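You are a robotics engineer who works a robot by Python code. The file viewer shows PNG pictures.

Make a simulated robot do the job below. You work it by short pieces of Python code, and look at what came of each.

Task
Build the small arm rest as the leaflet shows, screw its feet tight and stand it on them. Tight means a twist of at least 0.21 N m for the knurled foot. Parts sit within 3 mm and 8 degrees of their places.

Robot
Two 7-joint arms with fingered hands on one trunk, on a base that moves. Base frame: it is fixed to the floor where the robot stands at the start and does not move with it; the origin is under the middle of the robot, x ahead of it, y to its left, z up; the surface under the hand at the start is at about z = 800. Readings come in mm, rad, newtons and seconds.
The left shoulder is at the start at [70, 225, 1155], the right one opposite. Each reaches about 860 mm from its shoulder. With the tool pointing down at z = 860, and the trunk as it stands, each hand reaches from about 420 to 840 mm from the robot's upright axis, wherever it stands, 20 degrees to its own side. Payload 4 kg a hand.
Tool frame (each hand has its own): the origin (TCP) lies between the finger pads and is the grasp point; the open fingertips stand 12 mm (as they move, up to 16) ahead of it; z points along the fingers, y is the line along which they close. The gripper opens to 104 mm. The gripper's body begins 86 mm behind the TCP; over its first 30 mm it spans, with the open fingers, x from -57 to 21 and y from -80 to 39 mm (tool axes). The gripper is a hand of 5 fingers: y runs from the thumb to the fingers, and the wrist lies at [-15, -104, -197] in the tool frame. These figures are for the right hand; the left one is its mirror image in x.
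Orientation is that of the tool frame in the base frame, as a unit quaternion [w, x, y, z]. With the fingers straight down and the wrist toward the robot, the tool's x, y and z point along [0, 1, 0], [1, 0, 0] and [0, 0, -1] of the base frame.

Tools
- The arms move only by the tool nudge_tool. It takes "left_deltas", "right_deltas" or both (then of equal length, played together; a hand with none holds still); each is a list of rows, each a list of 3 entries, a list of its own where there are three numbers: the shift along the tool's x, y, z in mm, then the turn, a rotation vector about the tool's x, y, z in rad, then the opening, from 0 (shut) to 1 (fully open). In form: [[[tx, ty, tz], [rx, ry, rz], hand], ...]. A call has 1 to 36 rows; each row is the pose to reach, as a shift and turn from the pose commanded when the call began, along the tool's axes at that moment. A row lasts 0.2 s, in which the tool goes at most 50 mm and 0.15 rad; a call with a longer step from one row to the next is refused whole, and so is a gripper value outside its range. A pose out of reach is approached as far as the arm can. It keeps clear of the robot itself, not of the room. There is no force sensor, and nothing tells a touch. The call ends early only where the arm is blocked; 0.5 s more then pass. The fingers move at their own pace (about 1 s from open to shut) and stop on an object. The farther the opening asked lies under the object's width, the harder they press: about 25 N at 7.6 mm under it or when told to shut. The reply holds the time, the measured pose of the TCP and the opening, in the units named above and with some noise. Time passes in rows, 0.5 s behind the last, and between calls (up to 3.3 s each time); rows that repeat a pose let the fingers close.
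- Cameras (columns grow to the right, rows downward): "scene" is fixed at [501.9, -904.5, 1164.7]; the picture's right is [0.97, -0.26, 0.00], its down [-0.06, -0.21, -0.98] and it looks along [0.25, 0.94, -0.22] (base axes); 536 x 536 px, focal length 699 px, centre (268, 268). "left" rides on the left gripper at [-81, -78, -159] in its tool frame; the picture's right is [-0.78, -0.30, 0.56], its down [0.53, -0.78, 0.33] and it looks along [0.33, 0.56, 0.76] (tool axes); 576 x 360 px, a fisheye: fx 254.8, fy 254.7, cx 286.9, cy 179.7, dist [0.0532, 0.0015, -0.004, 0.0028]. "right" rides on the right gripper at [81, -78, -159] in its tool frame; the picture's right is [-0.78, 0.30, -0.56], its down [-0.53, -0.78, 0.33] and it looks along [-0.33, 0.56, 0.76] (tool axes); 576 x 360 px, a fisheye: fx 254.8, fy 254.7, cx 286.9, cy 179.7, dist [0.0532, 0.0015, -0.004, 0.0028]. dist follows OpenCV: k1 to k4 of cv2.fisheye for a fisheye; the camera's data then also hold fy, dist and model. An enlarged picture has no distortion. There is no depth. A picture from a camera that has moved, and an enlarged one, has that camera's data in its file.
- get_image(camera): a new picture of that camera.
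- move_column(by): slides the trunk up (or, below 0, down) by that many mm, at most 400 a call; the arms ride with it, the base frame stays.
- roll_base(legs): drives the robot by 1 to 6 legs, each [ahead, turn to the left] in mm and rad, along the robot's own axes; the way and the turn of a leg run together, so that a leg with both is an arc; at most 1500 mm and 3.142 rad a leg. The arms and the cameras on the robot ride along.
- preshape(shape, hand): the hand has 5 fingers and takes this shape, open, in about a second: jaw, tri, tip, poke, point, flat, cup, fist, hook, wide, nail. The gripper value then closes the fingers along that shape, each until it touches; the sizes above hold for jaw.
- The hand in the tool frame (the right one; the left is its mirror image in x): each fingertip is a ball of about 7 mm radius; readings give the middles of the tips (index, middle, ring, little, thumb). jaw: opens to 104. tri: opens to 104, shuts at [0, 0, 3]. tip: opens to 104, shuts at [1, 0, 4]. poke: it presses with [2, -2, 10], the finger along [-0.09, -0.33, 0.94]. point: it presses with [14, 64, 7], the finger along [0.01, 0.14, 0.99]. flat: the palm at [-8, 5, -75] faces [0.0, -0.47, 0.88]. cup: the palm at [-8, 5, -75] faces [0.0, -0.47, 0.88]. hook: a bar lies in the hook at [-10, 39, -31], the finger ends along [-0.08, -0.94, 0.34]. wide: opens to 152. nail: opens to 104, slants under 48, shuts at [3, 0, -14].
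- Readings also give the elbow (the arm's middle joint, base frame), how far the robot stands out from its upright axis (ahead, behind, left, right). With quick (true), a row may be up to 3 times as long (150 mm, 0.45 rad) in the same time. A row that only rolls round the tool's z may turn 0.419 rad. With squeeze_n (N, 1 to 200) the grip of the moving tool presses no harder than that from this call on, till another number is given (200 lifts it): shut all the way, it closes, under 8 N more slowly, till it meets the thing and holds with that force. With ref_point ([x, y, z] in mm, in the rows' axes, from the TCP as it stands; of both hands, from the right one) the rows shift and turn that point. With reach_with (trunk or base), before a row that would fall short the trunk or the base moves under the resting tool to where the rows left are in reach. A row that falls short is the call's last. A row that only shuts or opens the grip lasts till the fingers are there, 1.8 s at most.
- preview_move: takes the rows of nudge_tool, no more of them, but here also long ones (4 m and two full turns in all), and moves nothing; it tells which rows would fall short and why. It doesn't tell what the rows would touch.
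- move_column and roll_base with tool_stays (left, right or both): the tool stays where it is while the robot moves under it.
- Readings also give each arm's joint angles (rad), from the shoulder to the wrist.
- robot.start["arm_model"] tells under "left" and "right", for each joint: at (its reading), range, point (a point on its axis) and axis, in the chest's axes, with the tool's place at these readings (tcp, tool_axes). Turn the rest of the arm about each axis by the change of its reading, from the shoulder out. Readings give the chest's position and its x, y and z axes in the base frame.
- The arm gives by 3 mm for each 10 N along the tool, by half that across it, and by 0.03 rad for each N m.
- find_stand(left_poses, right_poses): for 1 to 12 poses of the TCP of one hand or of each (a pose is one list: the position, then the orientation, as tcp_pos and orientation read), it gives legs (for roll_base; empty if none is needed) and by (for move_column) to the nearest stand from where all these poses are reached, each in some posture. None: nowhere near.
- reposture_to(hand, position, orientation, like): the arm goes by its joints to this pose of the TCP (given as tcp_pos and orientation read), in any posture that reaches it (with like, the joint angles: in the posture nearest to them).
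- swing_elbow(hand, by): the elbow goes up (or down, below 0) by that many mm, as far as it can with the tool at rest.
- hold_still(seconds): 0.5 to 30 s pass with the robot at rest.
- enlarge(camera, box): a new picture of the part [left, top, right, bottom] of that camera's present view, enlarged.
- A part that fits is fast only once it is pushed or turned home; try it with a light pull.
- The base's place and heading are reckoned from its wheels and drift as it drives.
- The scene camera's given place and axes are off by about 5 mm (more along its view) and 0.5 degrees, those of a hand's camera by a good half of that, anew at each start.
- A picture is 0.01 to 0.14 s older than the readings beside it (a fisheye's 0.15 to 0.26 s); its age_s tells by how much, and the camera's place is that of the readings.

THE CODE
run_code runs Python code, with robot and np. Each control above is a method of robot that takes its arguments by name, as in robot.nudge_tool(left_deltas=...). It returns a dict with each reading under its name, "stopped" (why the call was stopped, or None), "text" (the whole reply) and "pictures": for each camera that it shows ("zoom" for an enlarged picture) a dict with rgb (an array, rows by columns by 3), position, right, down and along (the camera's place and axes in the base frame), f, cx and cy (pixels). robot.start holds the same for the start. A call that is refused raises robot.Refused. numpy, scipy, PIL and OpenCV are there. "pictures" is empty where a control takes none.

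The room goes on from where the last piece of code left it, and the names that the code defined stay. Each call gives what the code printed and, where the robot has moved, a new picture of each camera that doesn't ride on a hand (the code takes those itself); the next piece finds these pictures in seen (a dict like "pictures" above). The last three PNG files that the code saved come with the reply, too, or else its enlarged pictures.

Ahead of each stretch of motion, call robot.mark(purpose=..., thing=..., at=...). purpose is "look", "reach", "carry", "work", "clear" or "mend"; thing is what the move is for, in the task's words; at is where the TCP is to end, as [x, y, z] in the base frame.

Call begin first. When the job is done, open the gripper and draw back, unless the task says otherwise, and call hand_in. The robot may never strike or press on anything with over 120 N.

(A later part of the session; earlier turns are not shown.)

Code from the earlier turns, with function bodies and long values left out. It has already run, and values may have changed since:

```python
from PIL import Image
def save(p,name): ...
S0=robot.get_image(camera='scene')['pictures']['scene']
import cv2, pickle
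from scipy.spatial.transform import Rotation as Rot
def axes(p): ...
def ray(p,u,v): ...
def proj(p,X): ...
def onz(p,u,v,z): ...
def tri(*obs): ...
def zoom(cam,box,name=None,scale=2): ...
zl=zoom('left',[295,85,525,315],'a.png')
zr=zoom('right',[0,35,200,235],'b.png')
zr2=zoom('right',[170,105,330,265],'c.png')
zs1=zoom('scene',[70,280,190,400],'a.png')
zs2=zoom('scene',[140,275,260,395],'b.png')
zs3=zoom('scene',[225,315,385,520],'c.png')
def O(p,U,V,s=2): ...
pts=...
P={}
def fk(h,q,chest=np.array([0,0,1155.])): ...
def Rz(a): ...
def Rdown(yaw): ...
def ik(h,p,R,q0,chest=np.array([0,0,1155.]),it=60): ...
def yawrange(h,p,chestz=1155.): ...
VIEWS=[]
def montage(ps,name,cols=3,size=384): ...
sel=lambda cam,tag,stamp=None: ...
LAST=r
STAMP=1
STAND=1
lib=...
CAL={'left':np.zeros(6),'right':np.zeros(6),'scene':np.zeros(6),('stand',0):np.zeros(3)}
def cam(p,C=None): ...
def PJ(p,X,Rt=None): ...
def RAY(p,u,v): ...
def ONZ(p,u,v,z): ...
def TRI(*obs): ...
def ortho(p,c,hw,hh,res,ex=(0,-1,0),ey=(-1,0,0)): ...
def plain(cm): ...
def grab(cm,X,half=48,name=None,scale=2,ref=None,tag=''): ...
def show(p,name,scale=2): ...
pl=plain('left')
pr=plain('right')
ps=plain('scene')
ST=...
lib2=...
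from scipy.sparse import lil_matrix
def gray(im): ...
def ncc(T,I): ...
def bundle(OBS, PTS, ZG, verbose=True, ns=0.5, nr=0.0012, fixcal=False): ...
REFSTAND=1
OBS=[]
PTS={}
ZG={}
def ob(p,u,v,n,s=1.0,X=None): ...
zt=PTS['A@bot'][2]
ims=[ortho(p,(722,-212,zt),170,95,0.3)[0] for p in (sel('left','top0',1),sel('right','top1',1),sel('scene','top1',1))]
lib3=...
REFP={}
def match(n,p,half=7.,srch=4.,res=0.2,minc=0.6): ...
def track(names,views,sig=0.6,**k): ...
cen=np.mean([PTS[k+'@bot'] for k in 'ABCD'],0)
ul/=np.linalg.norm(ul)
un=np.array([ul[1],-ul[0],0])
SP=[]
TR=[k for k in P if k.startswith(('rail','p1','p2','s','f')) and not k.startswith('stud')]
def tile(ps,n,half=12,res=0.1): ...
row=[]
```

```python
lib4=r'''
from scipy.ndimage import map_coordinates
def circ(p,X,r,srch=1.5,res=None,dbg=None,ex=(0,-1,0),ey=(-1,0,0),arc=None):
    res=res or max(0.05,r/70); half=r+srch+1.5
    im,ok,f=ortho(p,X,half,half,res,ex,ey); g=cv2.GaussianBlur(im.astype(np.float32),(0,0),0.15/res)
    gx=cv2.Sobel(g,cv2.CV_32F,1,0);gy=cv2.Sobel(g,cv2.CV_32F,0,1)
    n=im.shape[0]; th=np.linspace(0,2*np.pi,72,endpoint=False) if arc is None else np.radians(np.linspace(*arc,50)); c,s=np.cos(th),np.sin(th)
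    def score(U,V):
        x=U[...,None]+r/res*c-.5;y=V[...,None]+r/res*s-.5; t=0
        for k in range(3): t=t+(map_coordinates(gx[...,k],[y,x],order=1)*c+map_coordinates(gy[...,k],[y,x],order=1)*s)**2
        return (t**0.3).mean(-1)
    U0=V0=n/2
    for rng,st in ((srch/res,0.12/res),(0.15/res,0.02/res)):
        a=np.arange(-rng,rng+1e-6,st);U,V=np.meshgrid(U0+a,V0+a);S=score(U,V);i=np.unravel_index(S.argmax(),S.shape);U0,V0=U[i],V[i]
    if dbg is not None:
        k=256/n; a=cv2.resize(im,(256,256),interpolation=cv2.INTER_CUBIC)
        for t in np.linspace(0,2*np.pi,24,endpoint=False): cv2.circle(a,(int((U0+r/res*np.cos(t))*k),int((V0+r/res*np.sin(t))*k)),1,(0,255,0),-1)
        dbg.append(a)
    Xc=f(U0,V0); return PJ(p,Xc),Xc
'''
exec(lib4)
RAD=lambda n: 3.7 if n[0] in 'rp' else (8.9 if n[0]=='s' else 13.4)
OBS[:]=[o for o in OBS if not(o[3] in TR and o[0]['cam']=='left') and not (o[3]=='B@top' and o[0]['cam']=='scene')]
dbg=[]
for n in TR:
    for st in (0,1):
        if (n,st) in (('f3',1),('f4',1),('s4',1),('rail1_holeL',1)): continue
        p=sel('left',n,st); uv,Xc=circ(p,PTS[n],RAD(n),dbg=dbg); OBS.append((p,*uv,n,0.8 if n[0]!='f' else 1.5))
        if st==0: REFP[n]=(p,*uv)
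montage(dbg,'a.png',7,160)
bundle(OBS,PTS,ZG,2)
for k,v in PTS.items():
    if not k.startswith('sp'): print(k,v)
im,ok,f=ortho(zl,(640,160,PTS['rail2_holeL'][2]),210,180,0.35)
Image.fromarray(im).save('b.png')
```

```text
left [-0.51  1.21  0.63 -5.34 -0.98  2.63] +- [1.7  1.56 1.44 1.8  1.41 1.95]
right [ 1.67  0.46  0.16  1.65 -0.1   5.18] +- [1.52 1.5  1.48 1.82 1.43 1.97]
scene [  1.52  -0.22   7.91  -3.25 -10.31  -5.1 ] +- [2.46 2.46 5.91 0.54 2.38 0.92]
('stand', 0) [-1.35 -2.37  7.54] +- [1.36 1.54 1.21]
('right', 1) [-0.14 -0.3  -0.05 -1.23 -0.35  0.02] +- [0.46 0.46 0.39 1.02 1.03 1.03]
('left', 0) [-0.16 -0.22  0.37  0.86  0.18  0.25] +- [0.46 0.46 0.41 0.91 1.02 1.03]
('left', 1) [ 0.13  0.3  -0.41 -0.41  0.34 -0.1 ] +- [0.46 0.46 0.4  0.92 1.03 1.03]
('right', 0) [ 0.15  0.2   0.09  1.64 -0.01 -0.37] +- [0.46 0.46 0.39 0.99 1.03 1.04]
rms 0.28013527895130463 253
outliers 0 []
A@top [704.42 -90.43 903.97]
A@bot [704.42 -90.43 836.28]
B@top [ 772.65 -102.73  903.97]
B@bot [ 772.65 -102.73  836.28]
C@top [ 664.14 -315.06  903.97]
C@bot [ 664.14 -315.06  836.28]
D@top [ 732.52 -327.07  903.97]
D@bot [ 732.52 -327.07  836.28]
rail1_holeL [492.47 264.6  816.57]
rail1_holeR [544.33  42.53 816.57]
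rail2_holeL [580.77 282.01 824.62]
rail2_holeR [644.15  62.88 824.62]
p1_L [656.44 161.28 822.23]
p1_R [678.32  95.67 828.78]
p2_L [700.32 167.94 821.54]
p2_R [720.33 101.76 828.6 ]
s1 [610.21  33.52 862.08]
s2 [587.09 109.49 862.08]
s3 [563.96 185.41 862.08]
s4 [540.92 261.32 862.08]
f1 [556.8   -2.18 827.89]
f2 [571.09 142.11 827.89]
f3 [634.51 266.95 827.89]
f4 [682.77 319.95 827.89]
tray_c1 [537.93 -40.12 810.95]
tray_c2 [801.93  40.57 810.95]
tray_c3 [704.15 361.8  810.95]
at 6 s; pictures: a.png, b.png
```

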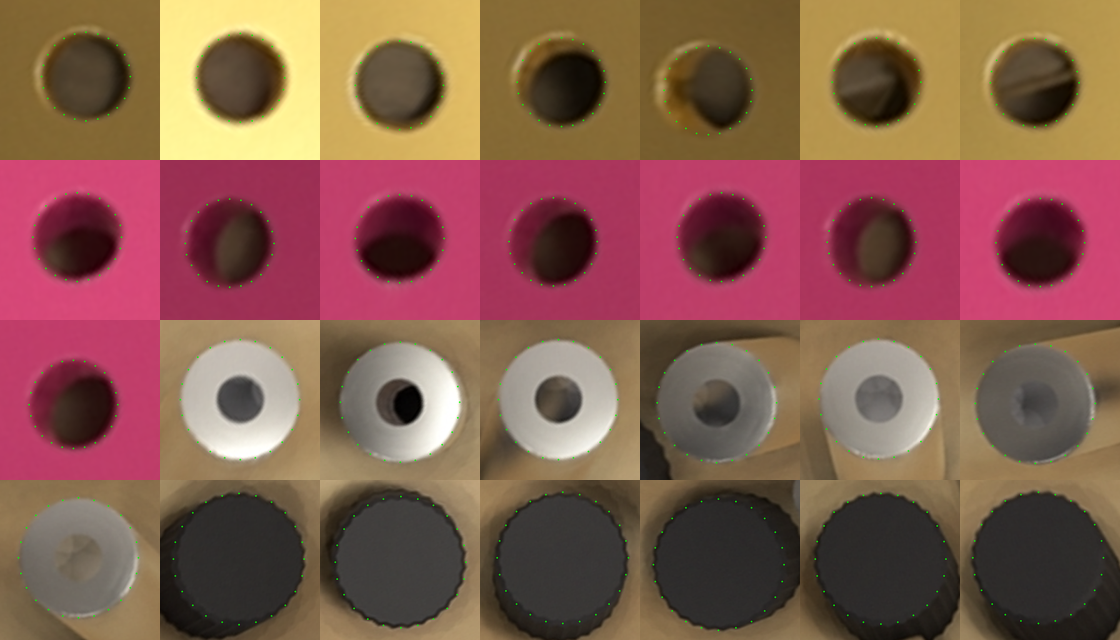

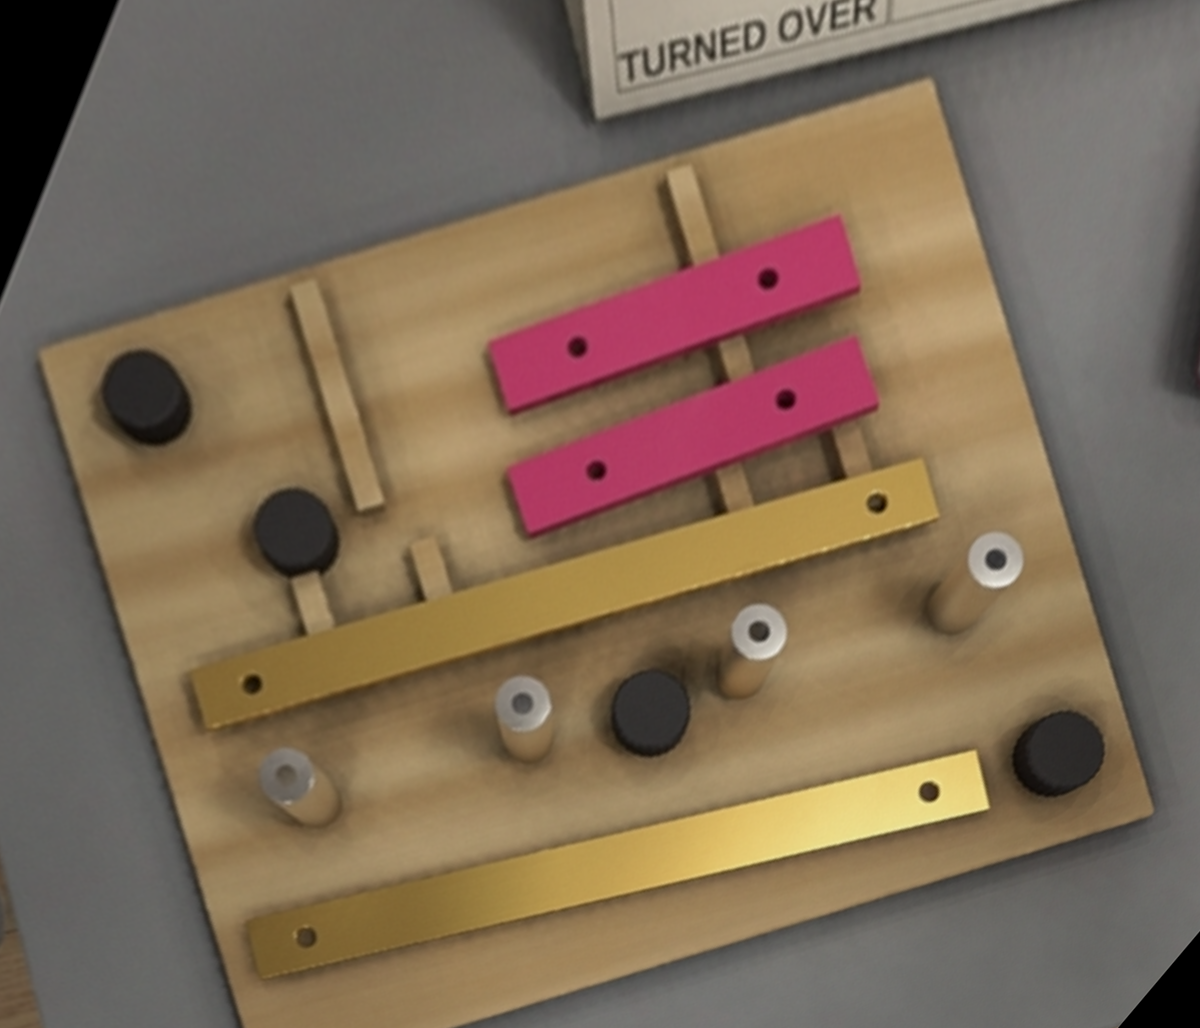

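```python
lib5=r'''
from scipy.spatial.transform import Slerp
def q2R(q): return Rot.from_quat([q[1],q[2],q[3],q[0]]).as_matrix()
def R2q(R):
    x,y,z,w=Rot.from_matrix(R).as_quat(); return [float(w),float(x),float(y),float(z)]
def meas(h,r=None):
    r=r or LAST; return np.array(r[h+'_tcp_pos'],float),q2R(r[h+'_orientation'])
def plan(h,wps,v=40.,w=0.135,ease=True,start=None,blend=0):
    """wps: (pos,R,grip[,v]); None keeps. returns absolute poses, one a row"""
    p,R,g=start or CMD[h]; K=[(p,R,g)];T=[0]
    for wp in wps:
        p2=np.array(wp[0],float) if wp[0] is not None else p; R2=wp[1] if wp[1] is not None else R; g2=wp[2] if wp[2] is not None else g
        vv=wp[3] if len(wp)>3 else v
        rv=Rot.from_matrix(R.T@R2).as_rotvec(); ww=w
        T.append(T[-1]+max(np.linalg.norm(p2-p)/vv,np.linalg.norm(rv)/ww,1e-3)); K.append((p2,R2,g2)); p,R,g=p2,R2,g2
    n=int(np.ceil(T[-1]+(1 if ease and T[-1]>1.5 else 0))); n=max(n,1)
    st=np.ones(n)
    if ease and n>2: st[0]=st[-1]=0.5
    s=np.cumsum(st)/st.sum()*T[-1]; s[-1]=T[-1]
    sl=Slerp(T,Rot.from_matrix([k[1] for k in K])); Ps=np.array([k[0] for k in K]); Gs=[k[2] for k in K]
    f=lambda t:np.array([np.interp(t,T,Ps[:,j]) for j in range(3)])
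    out=[]
    for t in s:
        b=min(blend,t,T[-1]-t)
        out.append((np.mean([f(t+d) for d in np.linspace(-b,b,9)],0),sl(min(t,T[-1])).as_matrix(),float(np.interp(t,T,Gs))))
    return out
def rows(h,poses):
    p0,R0,_=CMD[h]
    return [[[round(float(x),3) for x in R0.T@(p-p0)],[round(float(x),5) for x in Rot.from_matrix(R0.T@R).as_rotvec()],round(float(g),4)] for p,R,g in poses]
def pad(poses,n): return list(poses)+[poses[-1]]*(n-len(poses))
def status(h,r=None):
    r=r or LAST; p,R=meas(h,r); c=CMD[h]
    print(h,'tcp',p,'err',p-c[0],'rot err mrad',Rot.from_matrix(R@c[1].T).as_rotvec()*1e3,'grip',r[h+'_grip_width'],'elbow',r[h+'_elbow'],'chest z',r['chest position'][2],'t',r['time_s'])
def run(left=None,right=None,preview=False,quiet=False,**kw):
    global LAST,STAMP
    H={h:p for h,p in (('left',left),('right',right)) if p}
    n=max(len(p) for p in H.values()); H={h:pad(p,n) for h,p in H.items()}
    if preview:
        r=robot.preview_move(**{h+'_deltas':rows(h,p[:36]) for h,p in H.items()}); print(n,'rows:',r['text']); return r
    for i in range(0,n,36):
        r=robot.nudge_tool(**{h+'_deltas':rows(h,p[i:i+36]) for h,p in H.items()},**kw); LAST=r; STAMP+=1
        for h,p in H.items(): CMD[h]=p[i:i+36][-1]
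        LOG.append((STAMP,{h:CMD[h] for h in CMD},r))
        if r['stopped'] or 'short' in r['text']:
            print('!!',r['stopped'],r['text']); raise RuntimeError('stopped')
    if not quiet:
        for h in H: status(h)
    return r
def other(r):
    global LAST,STAMP
    LAST=r;STAMP+=1;LOG.append((STAMP,{h:CMD[h] for h in CMD},r))
    if r['stopped']: print('!!',r['text'])
    return r
def mark(purpose,thing,at): robot.mark(purpose=purpose,thing=thing,at=[round(float(x),1) for x in at])
Z=np.array([0,0,1.])
'''
exec(lib5)
LOG=[]
CMD={h:(meas(h)[0],Rdown(0.57),1.0) for h in ('left','right')}
for h in CMD: status(h)
r1=(PTS['rail1_holeL']+PTS['rail1_holeR'])/2; d=PTS['rail1_holeL']-PTS['rail1_holeR']; yaw1=np.degrees(np.arctan2(d[1],d[0]))-90
print(r1,yaw1)
Lp=plan('left',[((r1[0]+20,r1[1],960),Rdown(yaw1),31/104),((r1[0],r1[1],890),None,None)],blend=1)
Rp=plan('right',[((690,-520,1130),None,None)])
run(left=Lp,preview=True); run(right=Rp,preview=True)
```

```text
left tcp [ 684.    92.3 1116.4] err [0. 0. 0.] rot err mrad [ 0.    0.   -0.05] grip 103.7 elbow [465.8, 274.5, 1076.6] chest z 1154.7 t 6.1
right tcp [ 710.3 -306.7 1070.6] err [0. 0. 0.] rot err mrad [ 0.    0.   -1.46] grip 103.6 elbow [503.5, -507.7, 1044.1] chest z 1154.7 t 6.1
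[518.4  153.56 816.57] 13.1450558113294
9 rows: left hand would fall short: row 7, 8, 9 (row 7: joint 4 at its end (1 is at the shoulder); short by 23.0 mm and 0.017 rad; the last pose is in reach with the trunk moved by 50.0 mm; with reach_with the robot looks for a place from which the rows are in reach)
left fingertips at the last pose, as now bent (base frame): [[576.0, 161.0, 888.0], [573.0, 178.0, 887.0], [570.0, 195.0, 891.0], [564.0, 208.0, 910.0], [460.0, 140.0, 889.0]]
7 rows: every row is in reach
right fingertips at the last pose, as now bent (base frame): [[748.0, -513.0, 1127.0], [749.0, -530.0, 1126.0], [749.0, -547.0, 1130.0], [747.0, -562.0, 1149.0], [631.0, -520.0, 1128.0]]
at 6 s; pictures: scene
```

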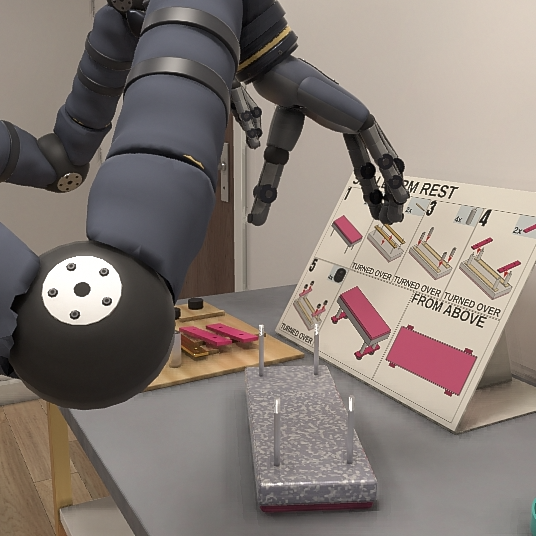

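```python
mark('reach','first brass rail',(r1[0],r1[1],890))
r=other(robot.move_column(by=80,tool_stays='left'))
r=other(robot.preshape(shape='nail',hand='left')); print(r['text'])
CMD['right']=(CMD['right'][0]+80*Z,CMD['right'][1],1.0)
for h in CMD: status(h)
Lp=plan('left',[((r1[0]+20,r1[1],960),Rdown(yaw1),31/104),((r1[0],r1[1],890),None,None)],blend=1)
Rp=plan('right',[((690,-520,1150),None,None)])
run(left=Lp+plan('left',[((r1[0],r1[1],800),None,None)],start=Lp[-1]),preview=True); run(right=Rp,preview=True)
```

```text
time_s: 8.8
left_tcp_pos: [683.7, 92.4, 1115.8]
left_orientation: [0.0, 0.704, 0.711, 0.0]
left_grip_width: 103.4
left_shape: nail
left_fingertips: [[0.8, 58.1, 2.5], [9.1, -3.7, -41.5], [25.2, -8.0, -51.4], [35.9, -8.5, -56.1], [-0.2, -59.1, 2.2]]
left_joint angles: [0.979, 0.752, -0.508, 2.025, 0.852, -1.854, 0.7]
left_elbow: [428.2, 286.8, 1109.4]
right_tcp_pos: [711.0, -306.4, 1150.1]
right_orientation: [0.0, 0.704, 0.71, 0.0]
right_grip_width: 103.6
right_shape: jaw
right_fingertips: [[6.0, 58.0, 2.8], [-11.2, 58.9, 3.5], [-28.4, 59.2, -0.4], [-43.1, 56.6, -19.4], [-0.6, -58.9, 1.7]]
right_joint angles: [1.14, 0.44, -0.597, 1.895, 0.689, -2.012, 0.752]
right_elbow: [507.0, -510.0, 1121.7]
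trunk travel left (down, up): [-730.0, 210.0]
robot x, y, heading: [146.7, -157.0, 0.01]
stands out: [636.0, 270.0, 524.0, 430.0]
chest position: [150.1, -157.5, 1233.4]
chest axes: [[1.0, 0.0092, -0.0002], [-0.0092, 1.0, 0.0], [0.0002, 0.0, 1.0]]
left tcp [ 683.7   92.4 1115.8] err [-0.3  0.1 -0.6] rot err mrad [ 0.    0.   -0.05] grip 103.4 elbow [428.2, 286.8, 1109.4] chest z 1233.4 t 8.8
right tcp [ 711.  -306.4 1150.1] err [ 0.7  0.3 -0.5] rot err mrad [ 0.    0.   -1.46] grip 103.6 elbow [507.0, -510.0, 1121.7] chest z 1233.4 t 8.8
13 rows: every row is in reach
left fingertips at the last pose, as now bent (base frame): [[574.0, 167.0, 798.0], [512.0, 161.0, 843.0], [504.0, 176.0, 852.0], [501.0, 187.0, 857.0], [460.0, 140.0, 799.0]]
7 rows: every row is in reach
right fingertips at the last pose, as now bent (base frame): [[748.0, -513.0, 1147.0], [749.0, -530.0, 1146.0], [749.0, -547.0, 1150.0], [747.0, -562.0, 1169.0], [631.0, -520.0, 1148.0]]
at 9 s; pictures: scene
```

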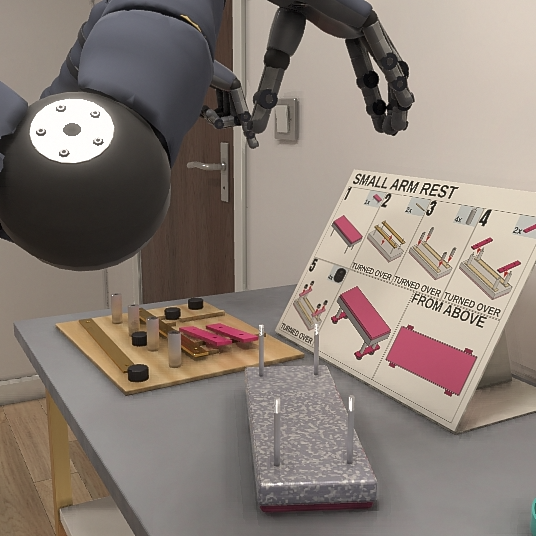

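```python
r=run(left=Lp,right=Rp)
print(r['left_fingertips'])
pl=plain('left');ps=plain('scene')
show(pl,'a.png')
grab('scene',(r1[0]+10,r1[1],880),70,'b.png',ref=ps,tag='hand')
```

```text
left tcp [518.5 152.8 890.5] err [ 0.1  -0.76  0.5 ] rot err mrad [ 0.32 -2.81  1.57] grip 29.9 elbow [222.2, 384.2, 1142.2] chest z 1235.1 t 11.1
right tcp [ 689.2 -520.4 1150.1] err [-0.8 -0.4  0.1] rot err mrad [ 0.    0.   -1.46] grip 103.6 elbow [368.2, -673.0, 1166.9] chest z 1235.1 t 11.1
[[-2.8, 22.4, -13.8], [9.6, -3.5, -47.3], [24.9, -7.7, -54.3], [35.7, -8.9, -62.0], [-1.6, -23.2, -15.5]]
at 11 s; pictures: scene, a.png, b.png
```

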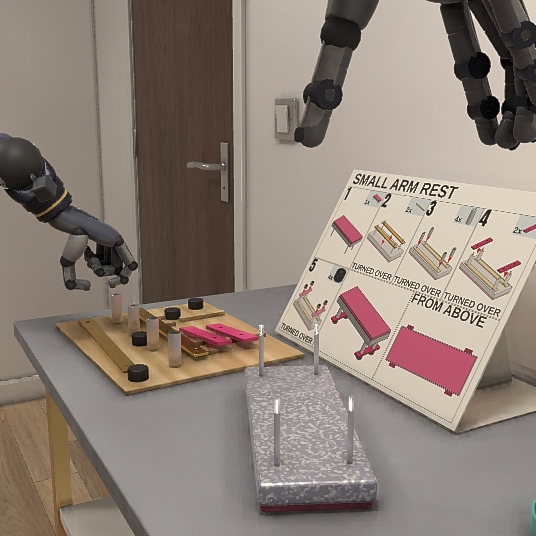

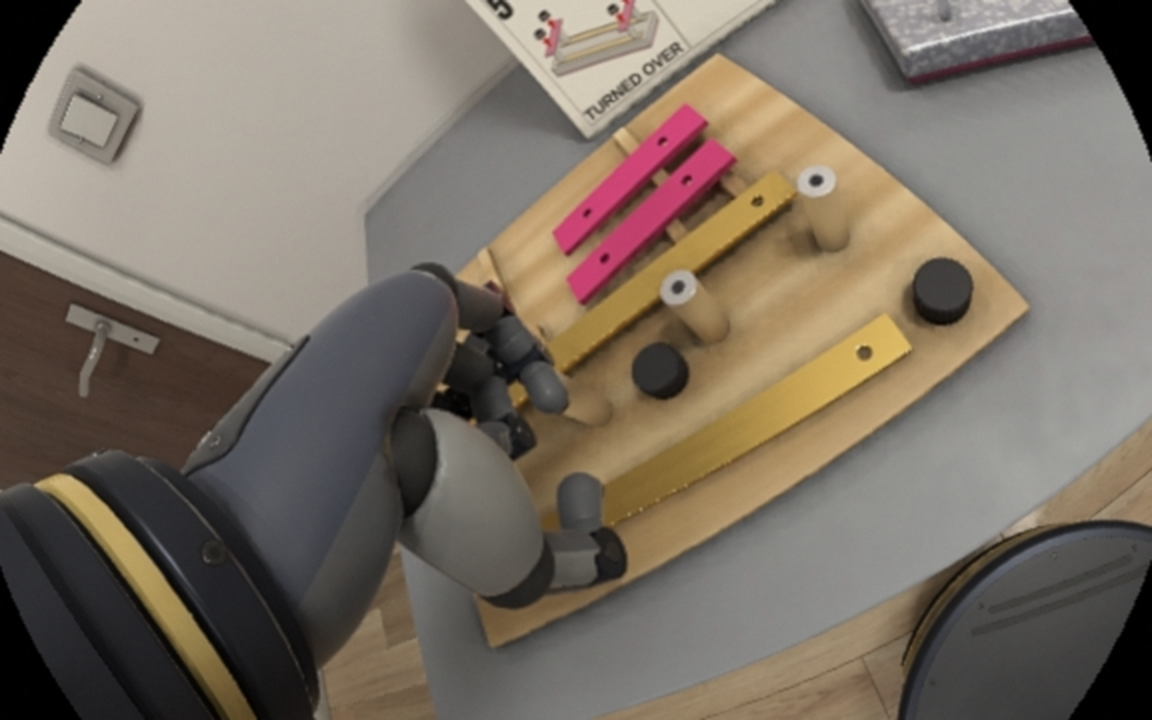

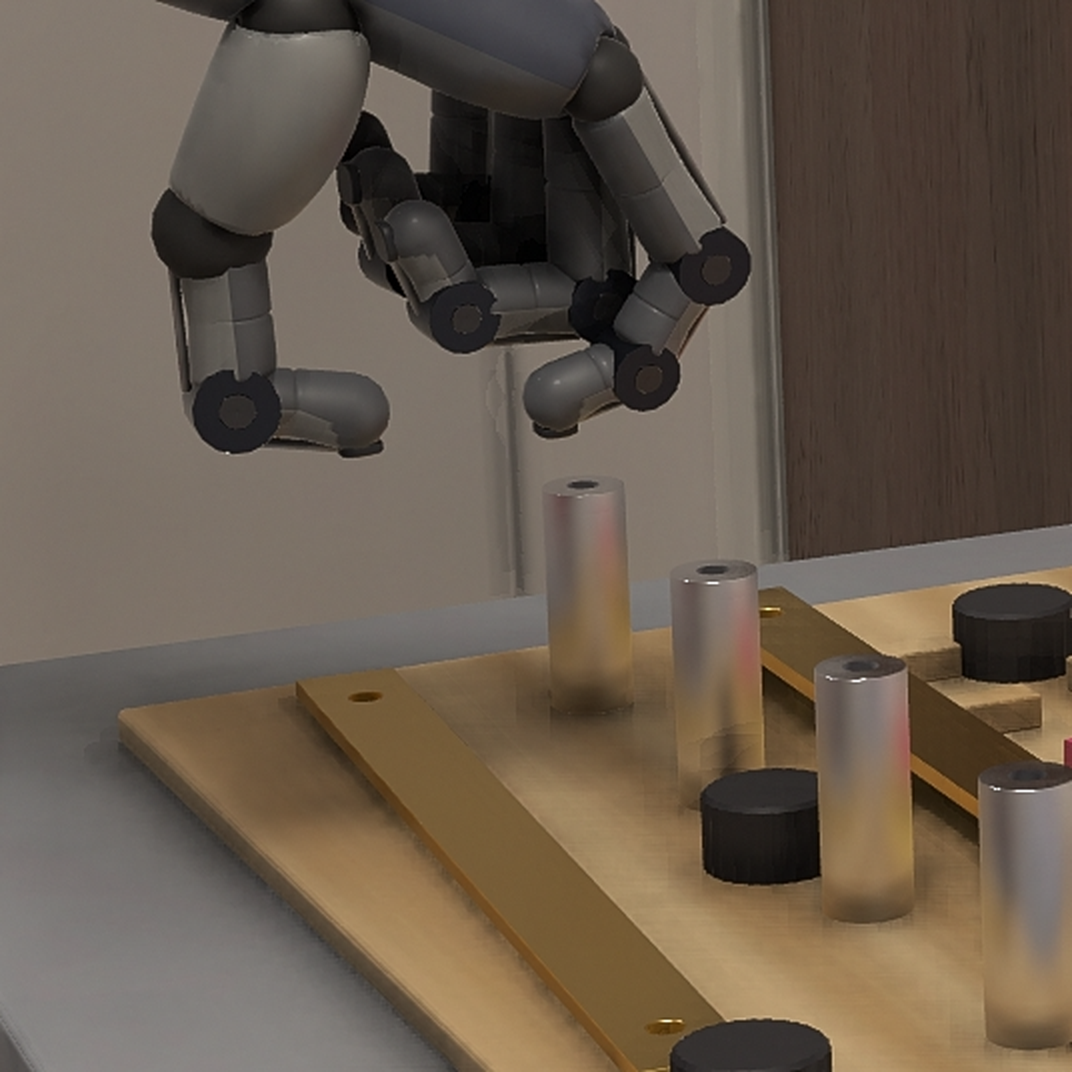

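```python
def newviews(cm,names,half=48):
    ref=plain(cm); out=[]
    H,W=ref['rgb'].shape[:2]
    for n in names:
        u,v=PJ(ref,PTS[n])
        if 8<u<W-8 and 8<v<H-8: out.append(grab(cm,PTS[n],half,ref=ref,tag=n))
    return out
def addcirc(views,dbg=None,srch=2.0):
    for p in views:
        n=p['tag']; uv,Xc=circ(p,PTS[n],RAD(n),srch=srch,dbg=dbg); sc=p['f']/np.linalg.norm(PTS[n]-p['position'])
        OBS.append((p,*uv,n,max(0.8,sc*(0.2 if n[0]!='f' else 0.4))))
        print(n,(Xc-PTS[n])[:2],end='; ')
    print()
dbg=[]
addcirc(newviews('left',['rail1_holeR','rail2_holeR','p1_L','p1_R','p2_L','p2_R','s1','s2','f1','f2']),dbg,srch=3)
vr=newviews('right',['A@bot','B@bot','C@bot','D@bot','sp4_1'])
print(track(SP,vr,minc=0.7))
montage(dbg,'a.png',5,200)
zh=grab('scene',(r1[0]+12,r1[1],915),45,'b.png',tag='hand')
zh2=grab('left',(r1[0]+12,r1[1],905),60,'c.png',tag='hand')
```

```text
rail1_holeR [-1.99  0.69]; rail2_holeR [-2.95  0.63]; p1_L [-2.47  0.35]; p1_R [-2.79  0.69]; p2_L [-3.01  0.21]; p2_R [-3.15  0.57]; s1 [-2.61  0.95]; s2 [-2.77  0.13]; f1 [-2.23  1.31]; f2 [-2.47 -0.07]; 
32
at 11 s; pictures: a.png, b.png, c.png
```

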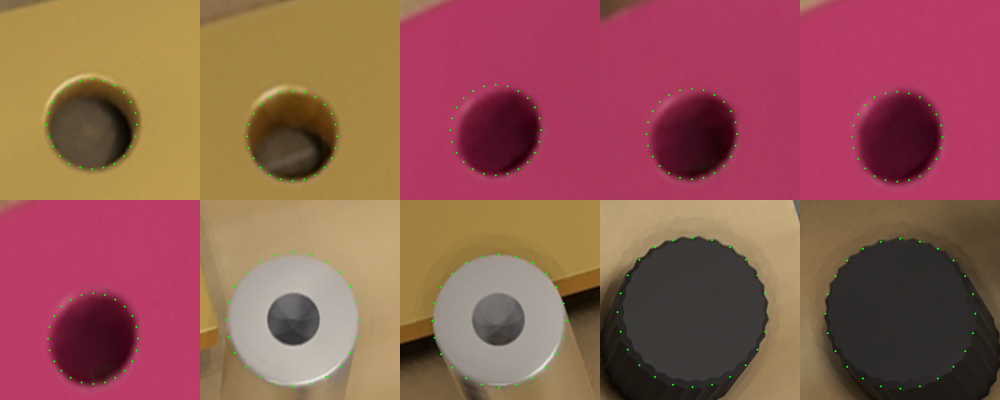

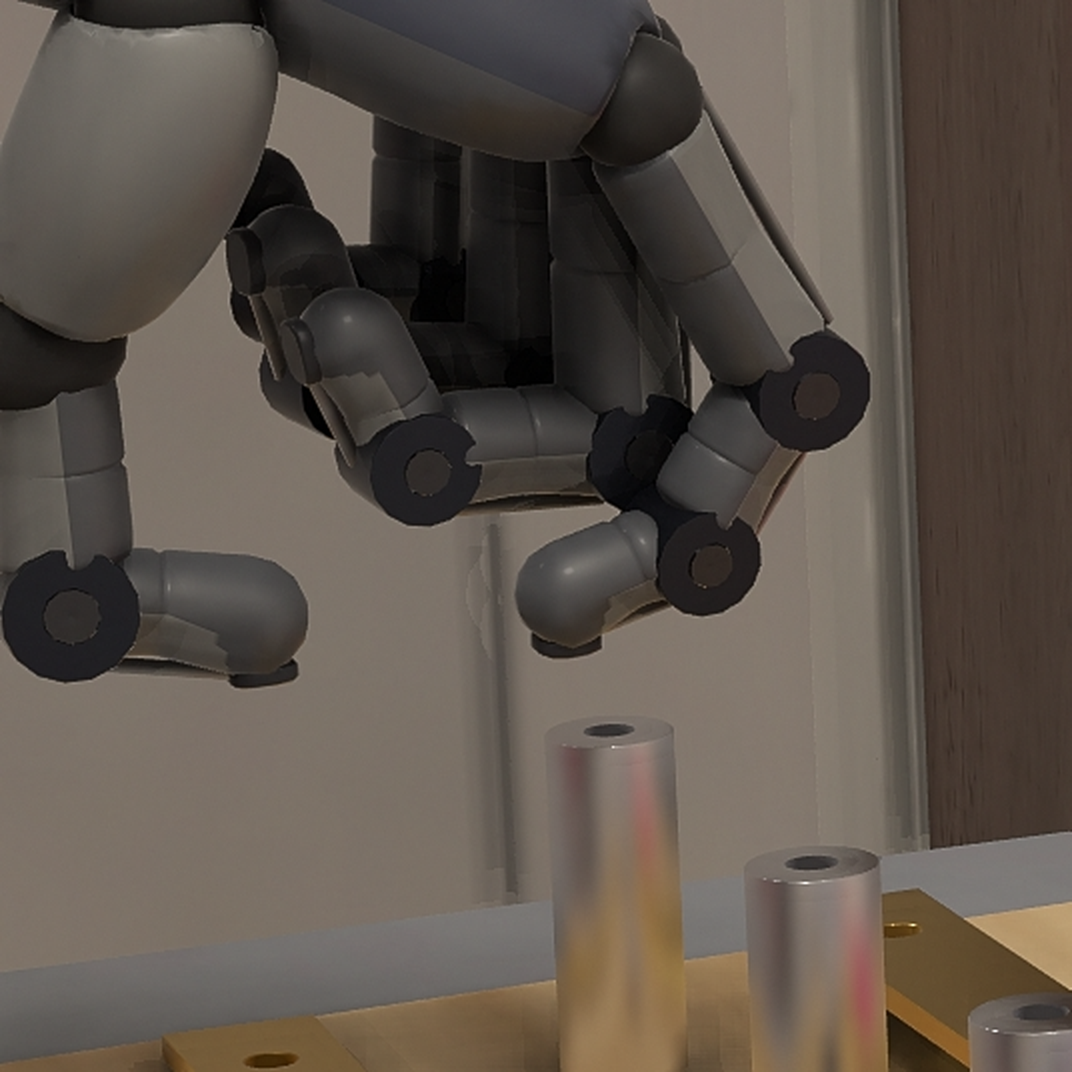

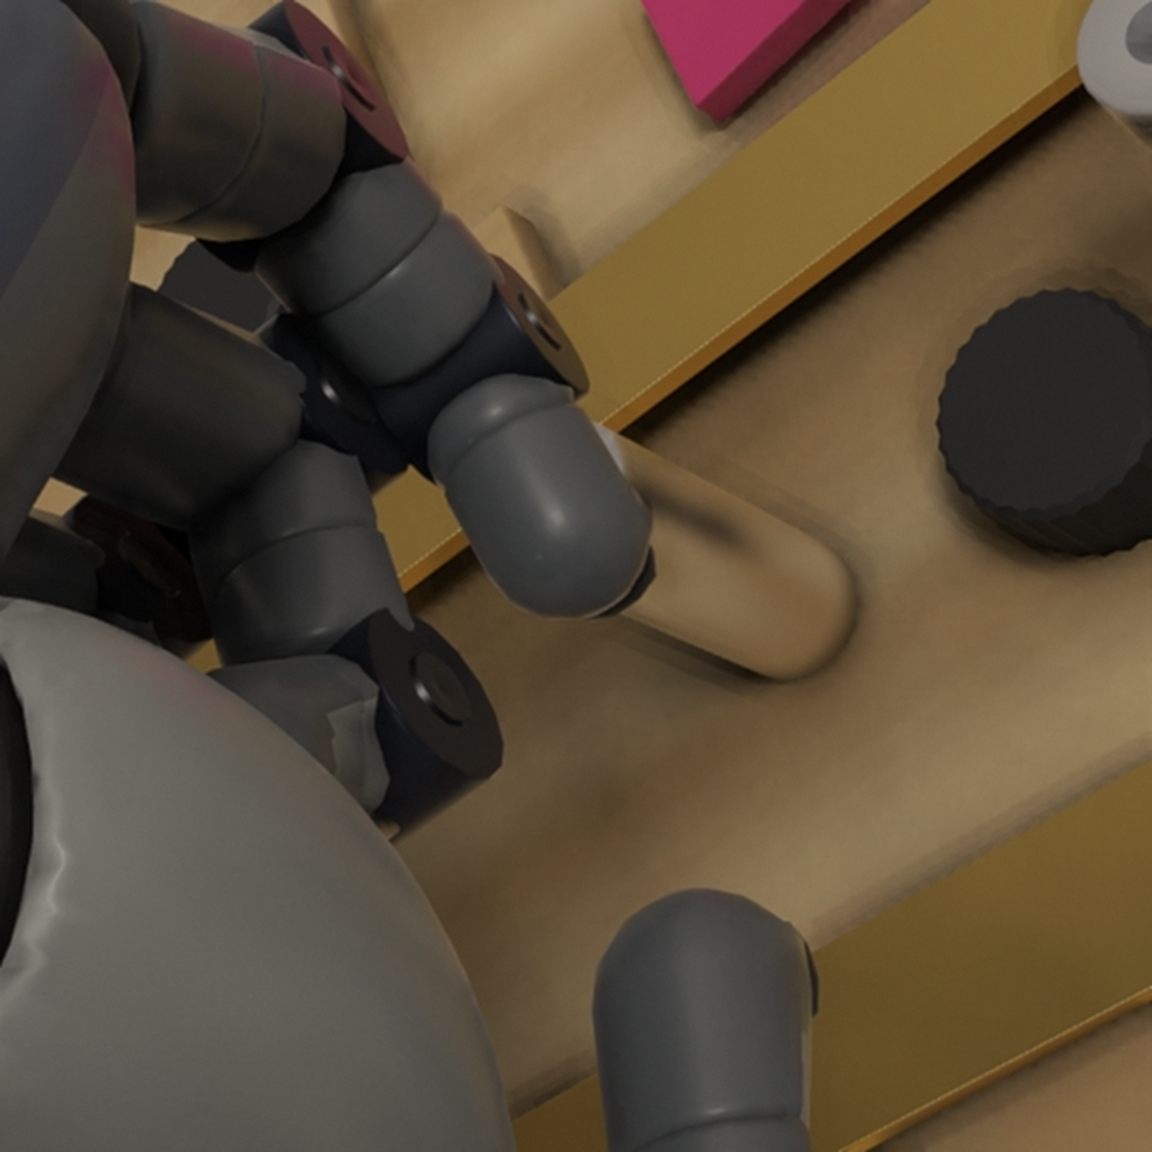

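```python
tp,tR=meas('left')
hp={'h2_iPIP':((816,395),(347,76)),'h2_iDIP':((711,565),(537,318)),'h2_mDIP':((427,471),(441,688))}
for n,(a,b) in hp.items():
    PTS[n]=TRI(O(zh,*a),O(zh2,*b))[0]; OBS.append((*O(zh,*a),n,1.0)); OBS.append((*O(zh2,*b),n,2.5))
bundle(OBS,PTS,ZG,2)
for n in hp: print(n,tR.T@(PTS[n]-tp))
for k in ['rail1_holeL','rail1_holeR','s3','f2','A@top','A@bot']: print(k,PTS[k])
def overlay(p,Xs,name,scale=2,rad=None):
    a=np.array(Image.fromarray(p['rgb']).resize((int(p['rgb'].shape[1]*scale),int(p['rgb'].shape[0]*scale)),Image.LANCZOS))
    for X in Xs:
        u,v=PJ(p,X)*scale; cv2.drawMarker(a,(int(u),int(v)),(0,255,0),cv2.MARKER_CROSS,12,1)
        if rad:
            R,t=cam(p); d=X-t; d/=np.linalg.norm(d); e1=np.cross(d,Z);e1/=np.linalg.norm(e1);e2=np.cross(d,e1)
            for th in np.linspace(0,6.28,40): 
                u,v=PJ(p,X+rad*(np.cos(th)*e1+np.sin(th)*e2))*scale; cv2.circle(a,(int(u),int(v)),1,(0,255,0),-1)
    if name: Image.fromarray(a).save(name)
    return a
tips=[tp+tR@np.array(t) for t in LAST['left_fingertips']]
overlay(zh,tips,'a.png',rad=7);overlay(zh2,tips,'b.png',rad=7)
def onplane(p,u,v,X0,n):
    o,d=RAY(p,u,v); return o+d*((X0-o)@n)/(d@n)
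print('mid PIP',tR.T@(onplane(zh,648/2,453/2,tp+tR@[3,0,0],tR[:,0])-tp))
for nm,(U,V,x) in {'inail':(566,657,-2.8),'tnail':(264,686,-1.6),'tIP':(72,681,-10)}.items(): print(nm,tR.T@(onplane(zh,U/2,V/2,tp+tR@[x,0,0],tR[:,0])-tp))
```

```text
left [-0.49  1.64  0.34 -5.88 -1.35  1.33] +- [1.44 1.41 1.42 1.48 1.24 1.69]
right [ 2.31  1.16  0.37  2.17 -1.6   4.06] +- [1.4  1.36 1.39 1.64 1.18 1.64]
scene [  3.04   1.13   4.37  -3.28 -12.04  -5.16] +- [1.95 1.55 1.98 0.51 1.95 0.85]
('stand', 0) [-2.3  -1.93  7.91] +- [0.72 0.93 1.08]
('right', 1) [ 0.05 -0.29 -0.24 -1.39 -0.78  0.15] +- [0.42 0.42 0.35 0.94 0.95 0.83]
('right', 0) [ 0.3   0.12  0.02  1.24 -0.38 -0.53] +- [0.45 0.45 0.38 0.92 1.   1.  ]
('left', 4) [ 0.32 -0.15  0.   -0.73 -0.91 -0.11] +- [0.43 0.42 0.44 1.05 1.01 0.95]
('left', 1) [-0.03  0.44 -0.42  0.07  0.71  0.21] +- [0.42 0.4  0.38 0.86 0.96 0.87]
('left', 0) [-0.31 -0.14  0.39  1.25  0.51  0.21] +- [0.45 0.45 0.39 0.88 0.97 0.99]
('right', 4) [-0.34  0.01  0.26  0.63  0.89  0.22] +- [0.44 0.44 0.43 0.92 1.   0.84]
rms 0.2954372125891212 301
outliers 0 []
h2_iPIP [-10.13  44.59 -40.66]
h2_iDIP [ -8.09  30.56 -19.5 ]
h2_mDIP [  1.67  -2.64 -33.31]
rail1_holeL [490.79 265.97 814.48]
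rail1_holeR [543.28  42.86 814.48]
s3 [562.75 186.55 860.12]
f2 [569.94 142.93 825.74]
A@top [704.36 -90.41 902.22]
A@bot [704.36 -90.41 834.21]
mid PIP [  3.    26.   -32.24]
inail [-2.8  12.58 -8.2 ]
tnail [ -1.6  -25.44  -8.7 ]
tIP [-10.   -50.65 -14.32]
at 11 s; pictures: a.png, b.png
```

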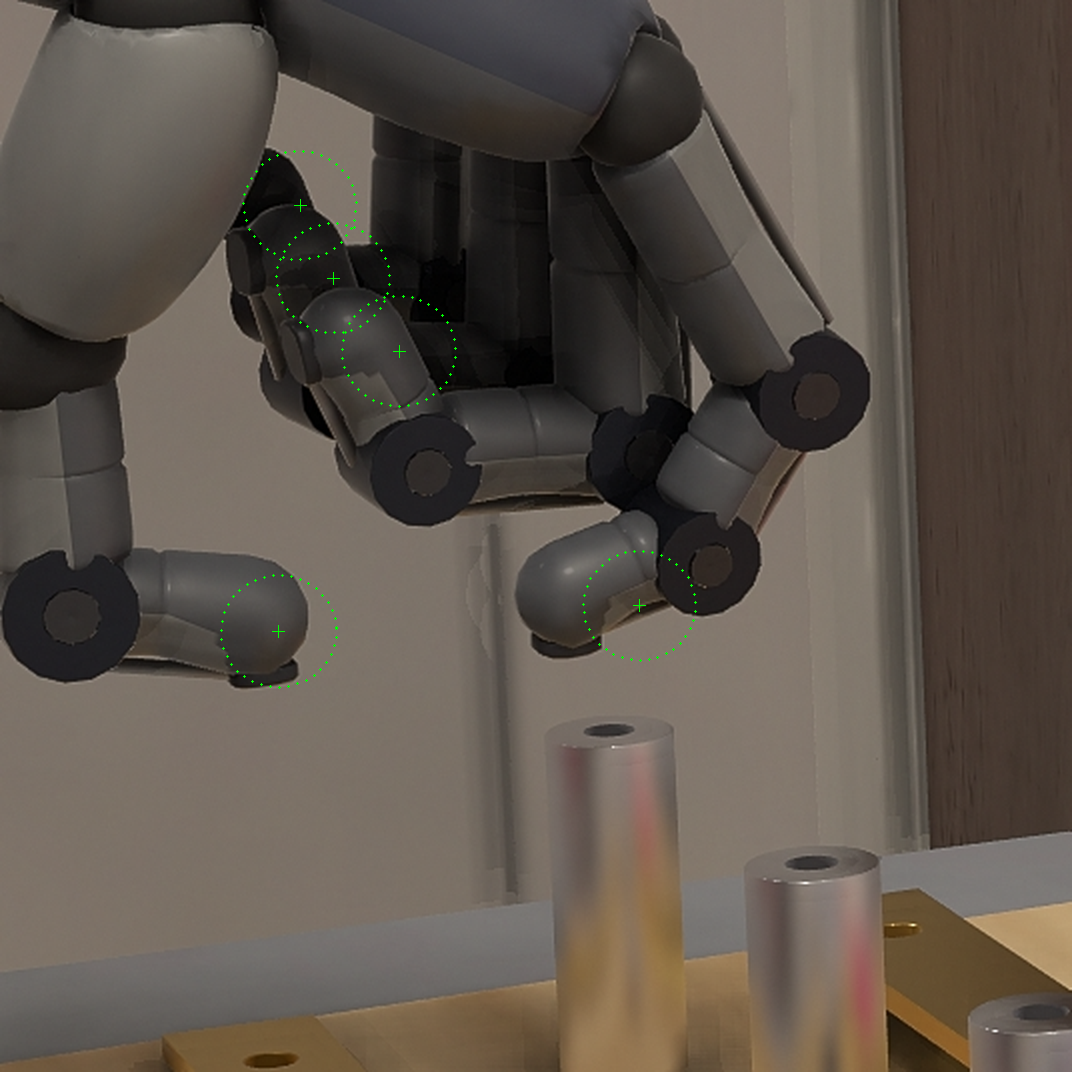

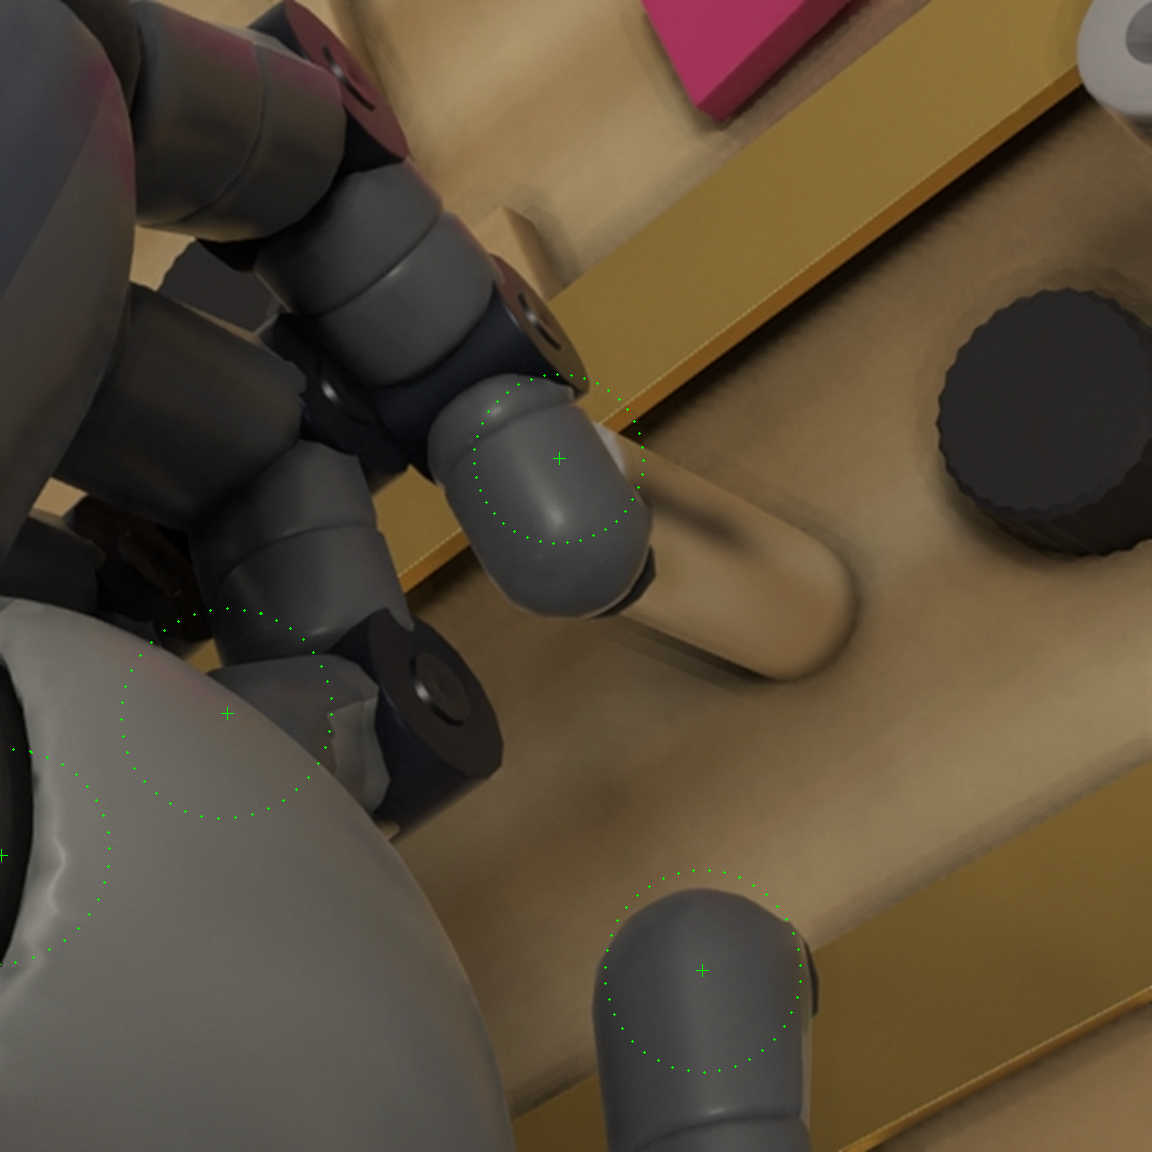

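```python
r=run(left=[CMD['left']],preview=True)
print(np.round(tips,1))
tp2,tR2=meas('right'); tipsR=[tp2+tR2@np.array(t) for t in LAST['right_fingertips']]
a=grab('right',tipsR[0],48,tag='tip'); b=grab('right',tipsR[4],48,tag='tip')
c=grab('scene',tipsR[0],48,tag='tip'); d=grab('scene',tipsR[4],48,tag='tip')
montage([overlay(x,tipsR,None,1,7) for x in (a,b,c,d)],'a.png',2,576)
```

```text
1 rows: every row is in reach
left fingertips at the last pose, as now bent (base frame): [[540.0, 157.0, 905.0], [512.0, 161.0, 938.0], [505.0, 176.0, 946.0], [502.0, 187.0, 953.0], [496.0, 146.0, 906.0]]
[[540.9 155.2 904.4]
 [512.8 161.3 937.8]
 [505.2 175.3 944.8]
 [501.5 185.5 952.5]
 [496.2 145.9 905.9]]
at 11 s; pictures: scene, a.png
```

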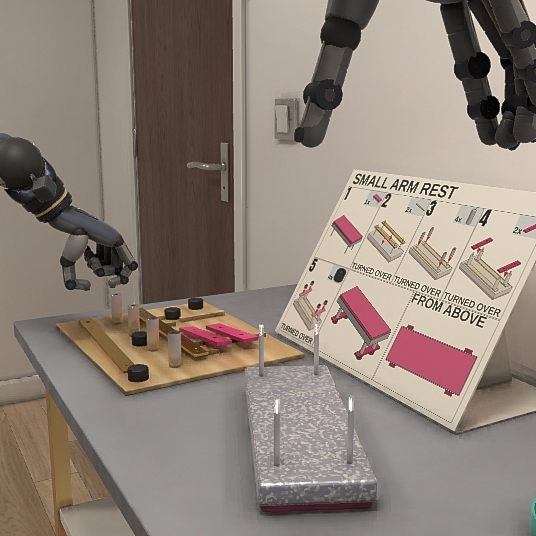

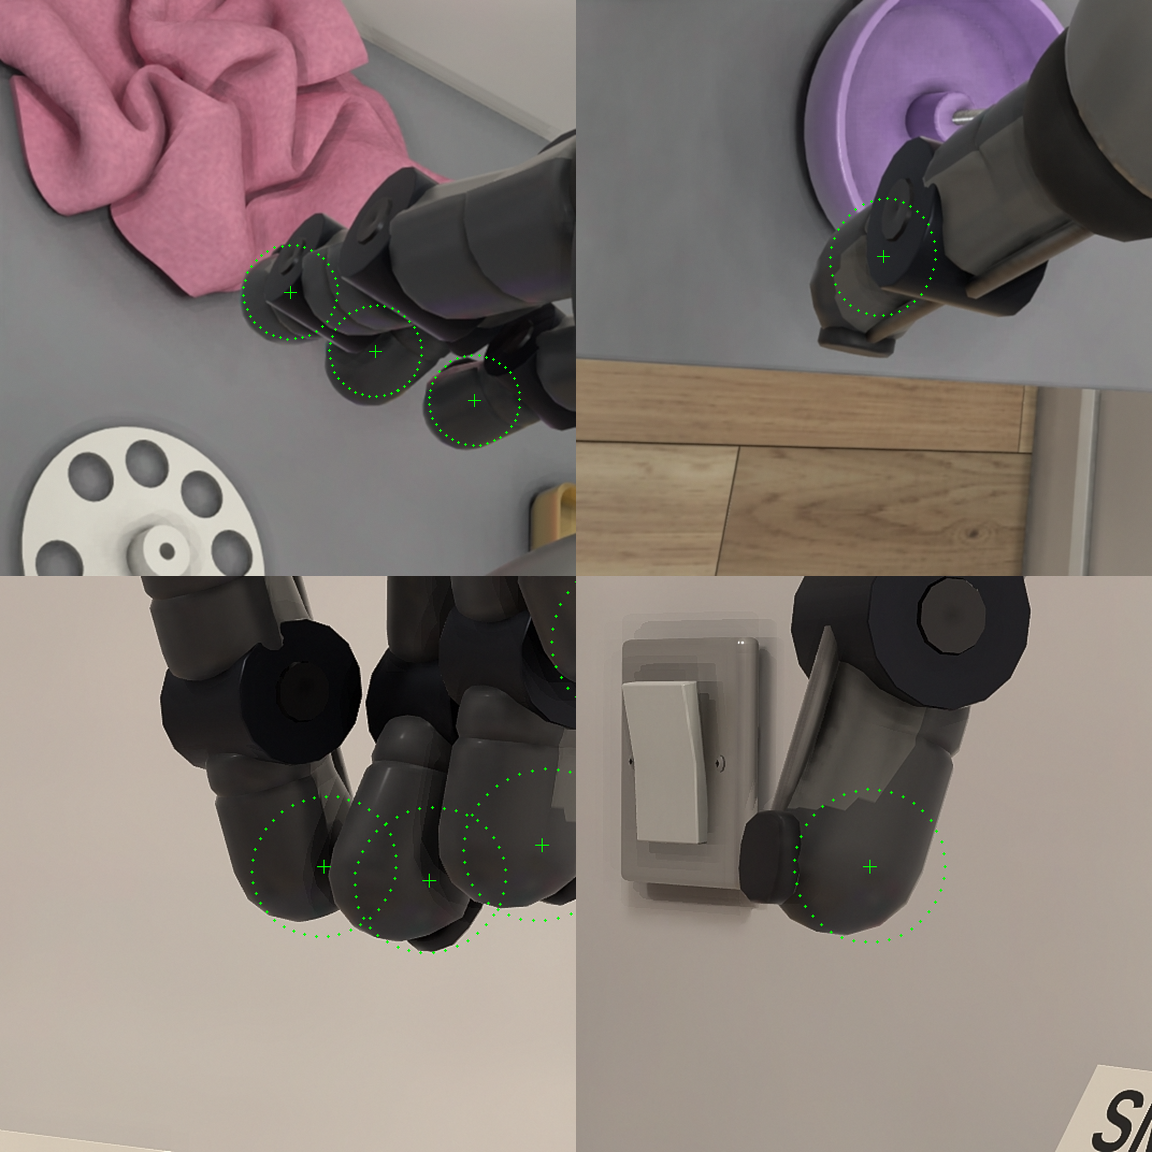

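```python
lib2b=lib2.replace("        return np.concatenate(out)\n","""        for n,k,tc,Xr,s in CT:
            nz=C[k]; out.append((x[pi[n]]-(tc+nz[:3]+Rot.from_rotvec(nz[3:]).apply(Xr-tc)))/s)
        return np.concatenate(out)
""").replace("    def mk(x):","    CT=[c for c in CTRL if c[0] in pi and c[1] in idx]\n    def mk(x):").replace("m=ncal+2*len(OBS);","m=ncal+2*len(OBS)+3*len(CT);").replace("    from scipy.optimize._numdiff","""    for n,k,tc,Xr,s in CT:
        for rr in range(r,r+3):
            for j in list(pi[n])+list(range(idx[k].start,idx[k].stop)): S[rr,j]=1
        r+=3
    from scipy.optimize._numdiff""").replace("        print('outliers'","        if CT: print('ctrl res',np.round(f[r:].reshape(-1,3)*np.array([c[4] for c in CT])[:,None],1).tolist())\n        print('outliers'")
exec(lib2b)
CTRL=[]
def ctrl(n,h,X,s,*obs):
    ph=[o[0] for o in obs if o[0]['cam']==h][0]
    PTS[n]=np.array(X);CTRL.append((n,(h,ph['stamp']),np.array(ph['position'],float),np.array(X),s))
    for o in obs: OBS.append((*o,n,3.0 if o[0]['cam']=='scene' and h=='right' else 2.0))
k=536/576
ctrl('R4i','right',tipsR[0],0.6,(a,289,294),(c,298*k,(851-576)*k))
ctrl('R4m','right',tipsR[1],0.6,(a,373,358),(c,402*k,(868-576)*k))
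ctrl('R4r','right',tipsR[2],0.6,(a,469,403),(c,513*k,(832-576)*k))
ctrl('R4t','right',tipsR[4],0.6,(b,866-576,280),(d,(843-576)*k,(858-576)*k))
ctrl('L4t','left',tips[4],1.0,O(zh2,700,995),O(zh,250,613))
bundle(OBS,PTS,ZG,2)
for n in hp: print(n,tR.T@(PTS[n]-tp))
for k in ['rail1_holeL','rail1_holeR','s3','f2','A@top','A@bot']: print(k,PTS[k])
print('index visual',tR.T@(TRI(O(zh,573,592),O(zh2,565,535))[0]-tp))
for nm,(U,V,x) in {'mPIP':(648,453,3),'inail':(566,657,-2.8),'tnail':(264,686,-1.6),'tIP':(72,681,-10)}.items(): print(nm,tR.T@(onplane(zh,U/2,V/2,tp+tR@[x,0,0],tR[:,0])-tp))
```

```text
left [-0.1   0.27  2.42 -5.05 -1.16  2.18] +- [0.71 0.69 0.65 1.31 1.14 1.35]
right [ 3.12  0.38  3.01  1.24 -1.87  4.86] +- [0.4  0.42 0.56 1.31 1.09 1.3 ]
scene [  4.25   2.63   3.06  -3.46 -10.57  -5.15] +- [1.02 0.56 1.12 0.41 1.44 0.8 ]
('stand', 0) [-2.36 -1.22  7.81] +- [0.64 0.87 1.07]
('right', 1) [ 0.   -0.11 -0.28 -1.2  -1.02 -0.  ] +- [0.39 0.4  0.34 0.92 0.92 0.82]
('right', 0) [ 0.25  0.2   0.09  1.13 -0.59 -0.53] +- [0.45 0.44 0.37 0.91 0.97 1.  ]
('left', 4) [ 0.18 -0.22 -0.11 -0.92 -0.63 -0.19] +- [0.42 0.4  0.4  1.04 0.98 0.95]
('left', 1) [ 0.07  0.46 -0.3   0.23  0.56  0.15] +- [0.41 0.39 0.36 0.85 0.94 0.86]
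('left', 0) [-0.27 -0.21  0.47  1.25  0.39  0.25] +- [0.45 0.44 0.39 0.87 0.96 0.99]
('right', 4) [-0.25 -0.12  0.15  0.78  1.33  0.23] +- [0.43 0.44 0.39 0.88 0.93 0.83]
rms 0.33194751177783194 311
ctrl res [[0.2, -0.1, 0.5], [-0.1, -0.3, 0.1], [0.2, 0.4, 0.0], [-0.6, 0.3, -0.6], [-0.5, -0.4, 0.8]]
outliers 0 []
h2_iPIP [-10.38  47.06 -38.71]
h2_iDIP [ -8.32  33.01 -17.49]
h2_mDIP [  1.55  -0.25 -31.31]
rail1_holeL [493.28 266.44 812.3 ]
rail1_holeR [545.55  42.8  812.3 ]
s3 [565.26 186.77 858.07]
f2 [572.39 143.09 823.6 ]
A@top [706.79 -90.94 900.34]
A@bot [706.79 -90.94 832.17]
index visual [ -2.74  16.36 -14.49]
mPIP [  3.    28.5  -30.21]
inail [-2.8  15.04 -6.11]
tnail [ -1.6  -23.08  -6.62]
tIP [-10.   -48.36 -12.26]
at 11 s; pictures: none, as the robot has not moved
```

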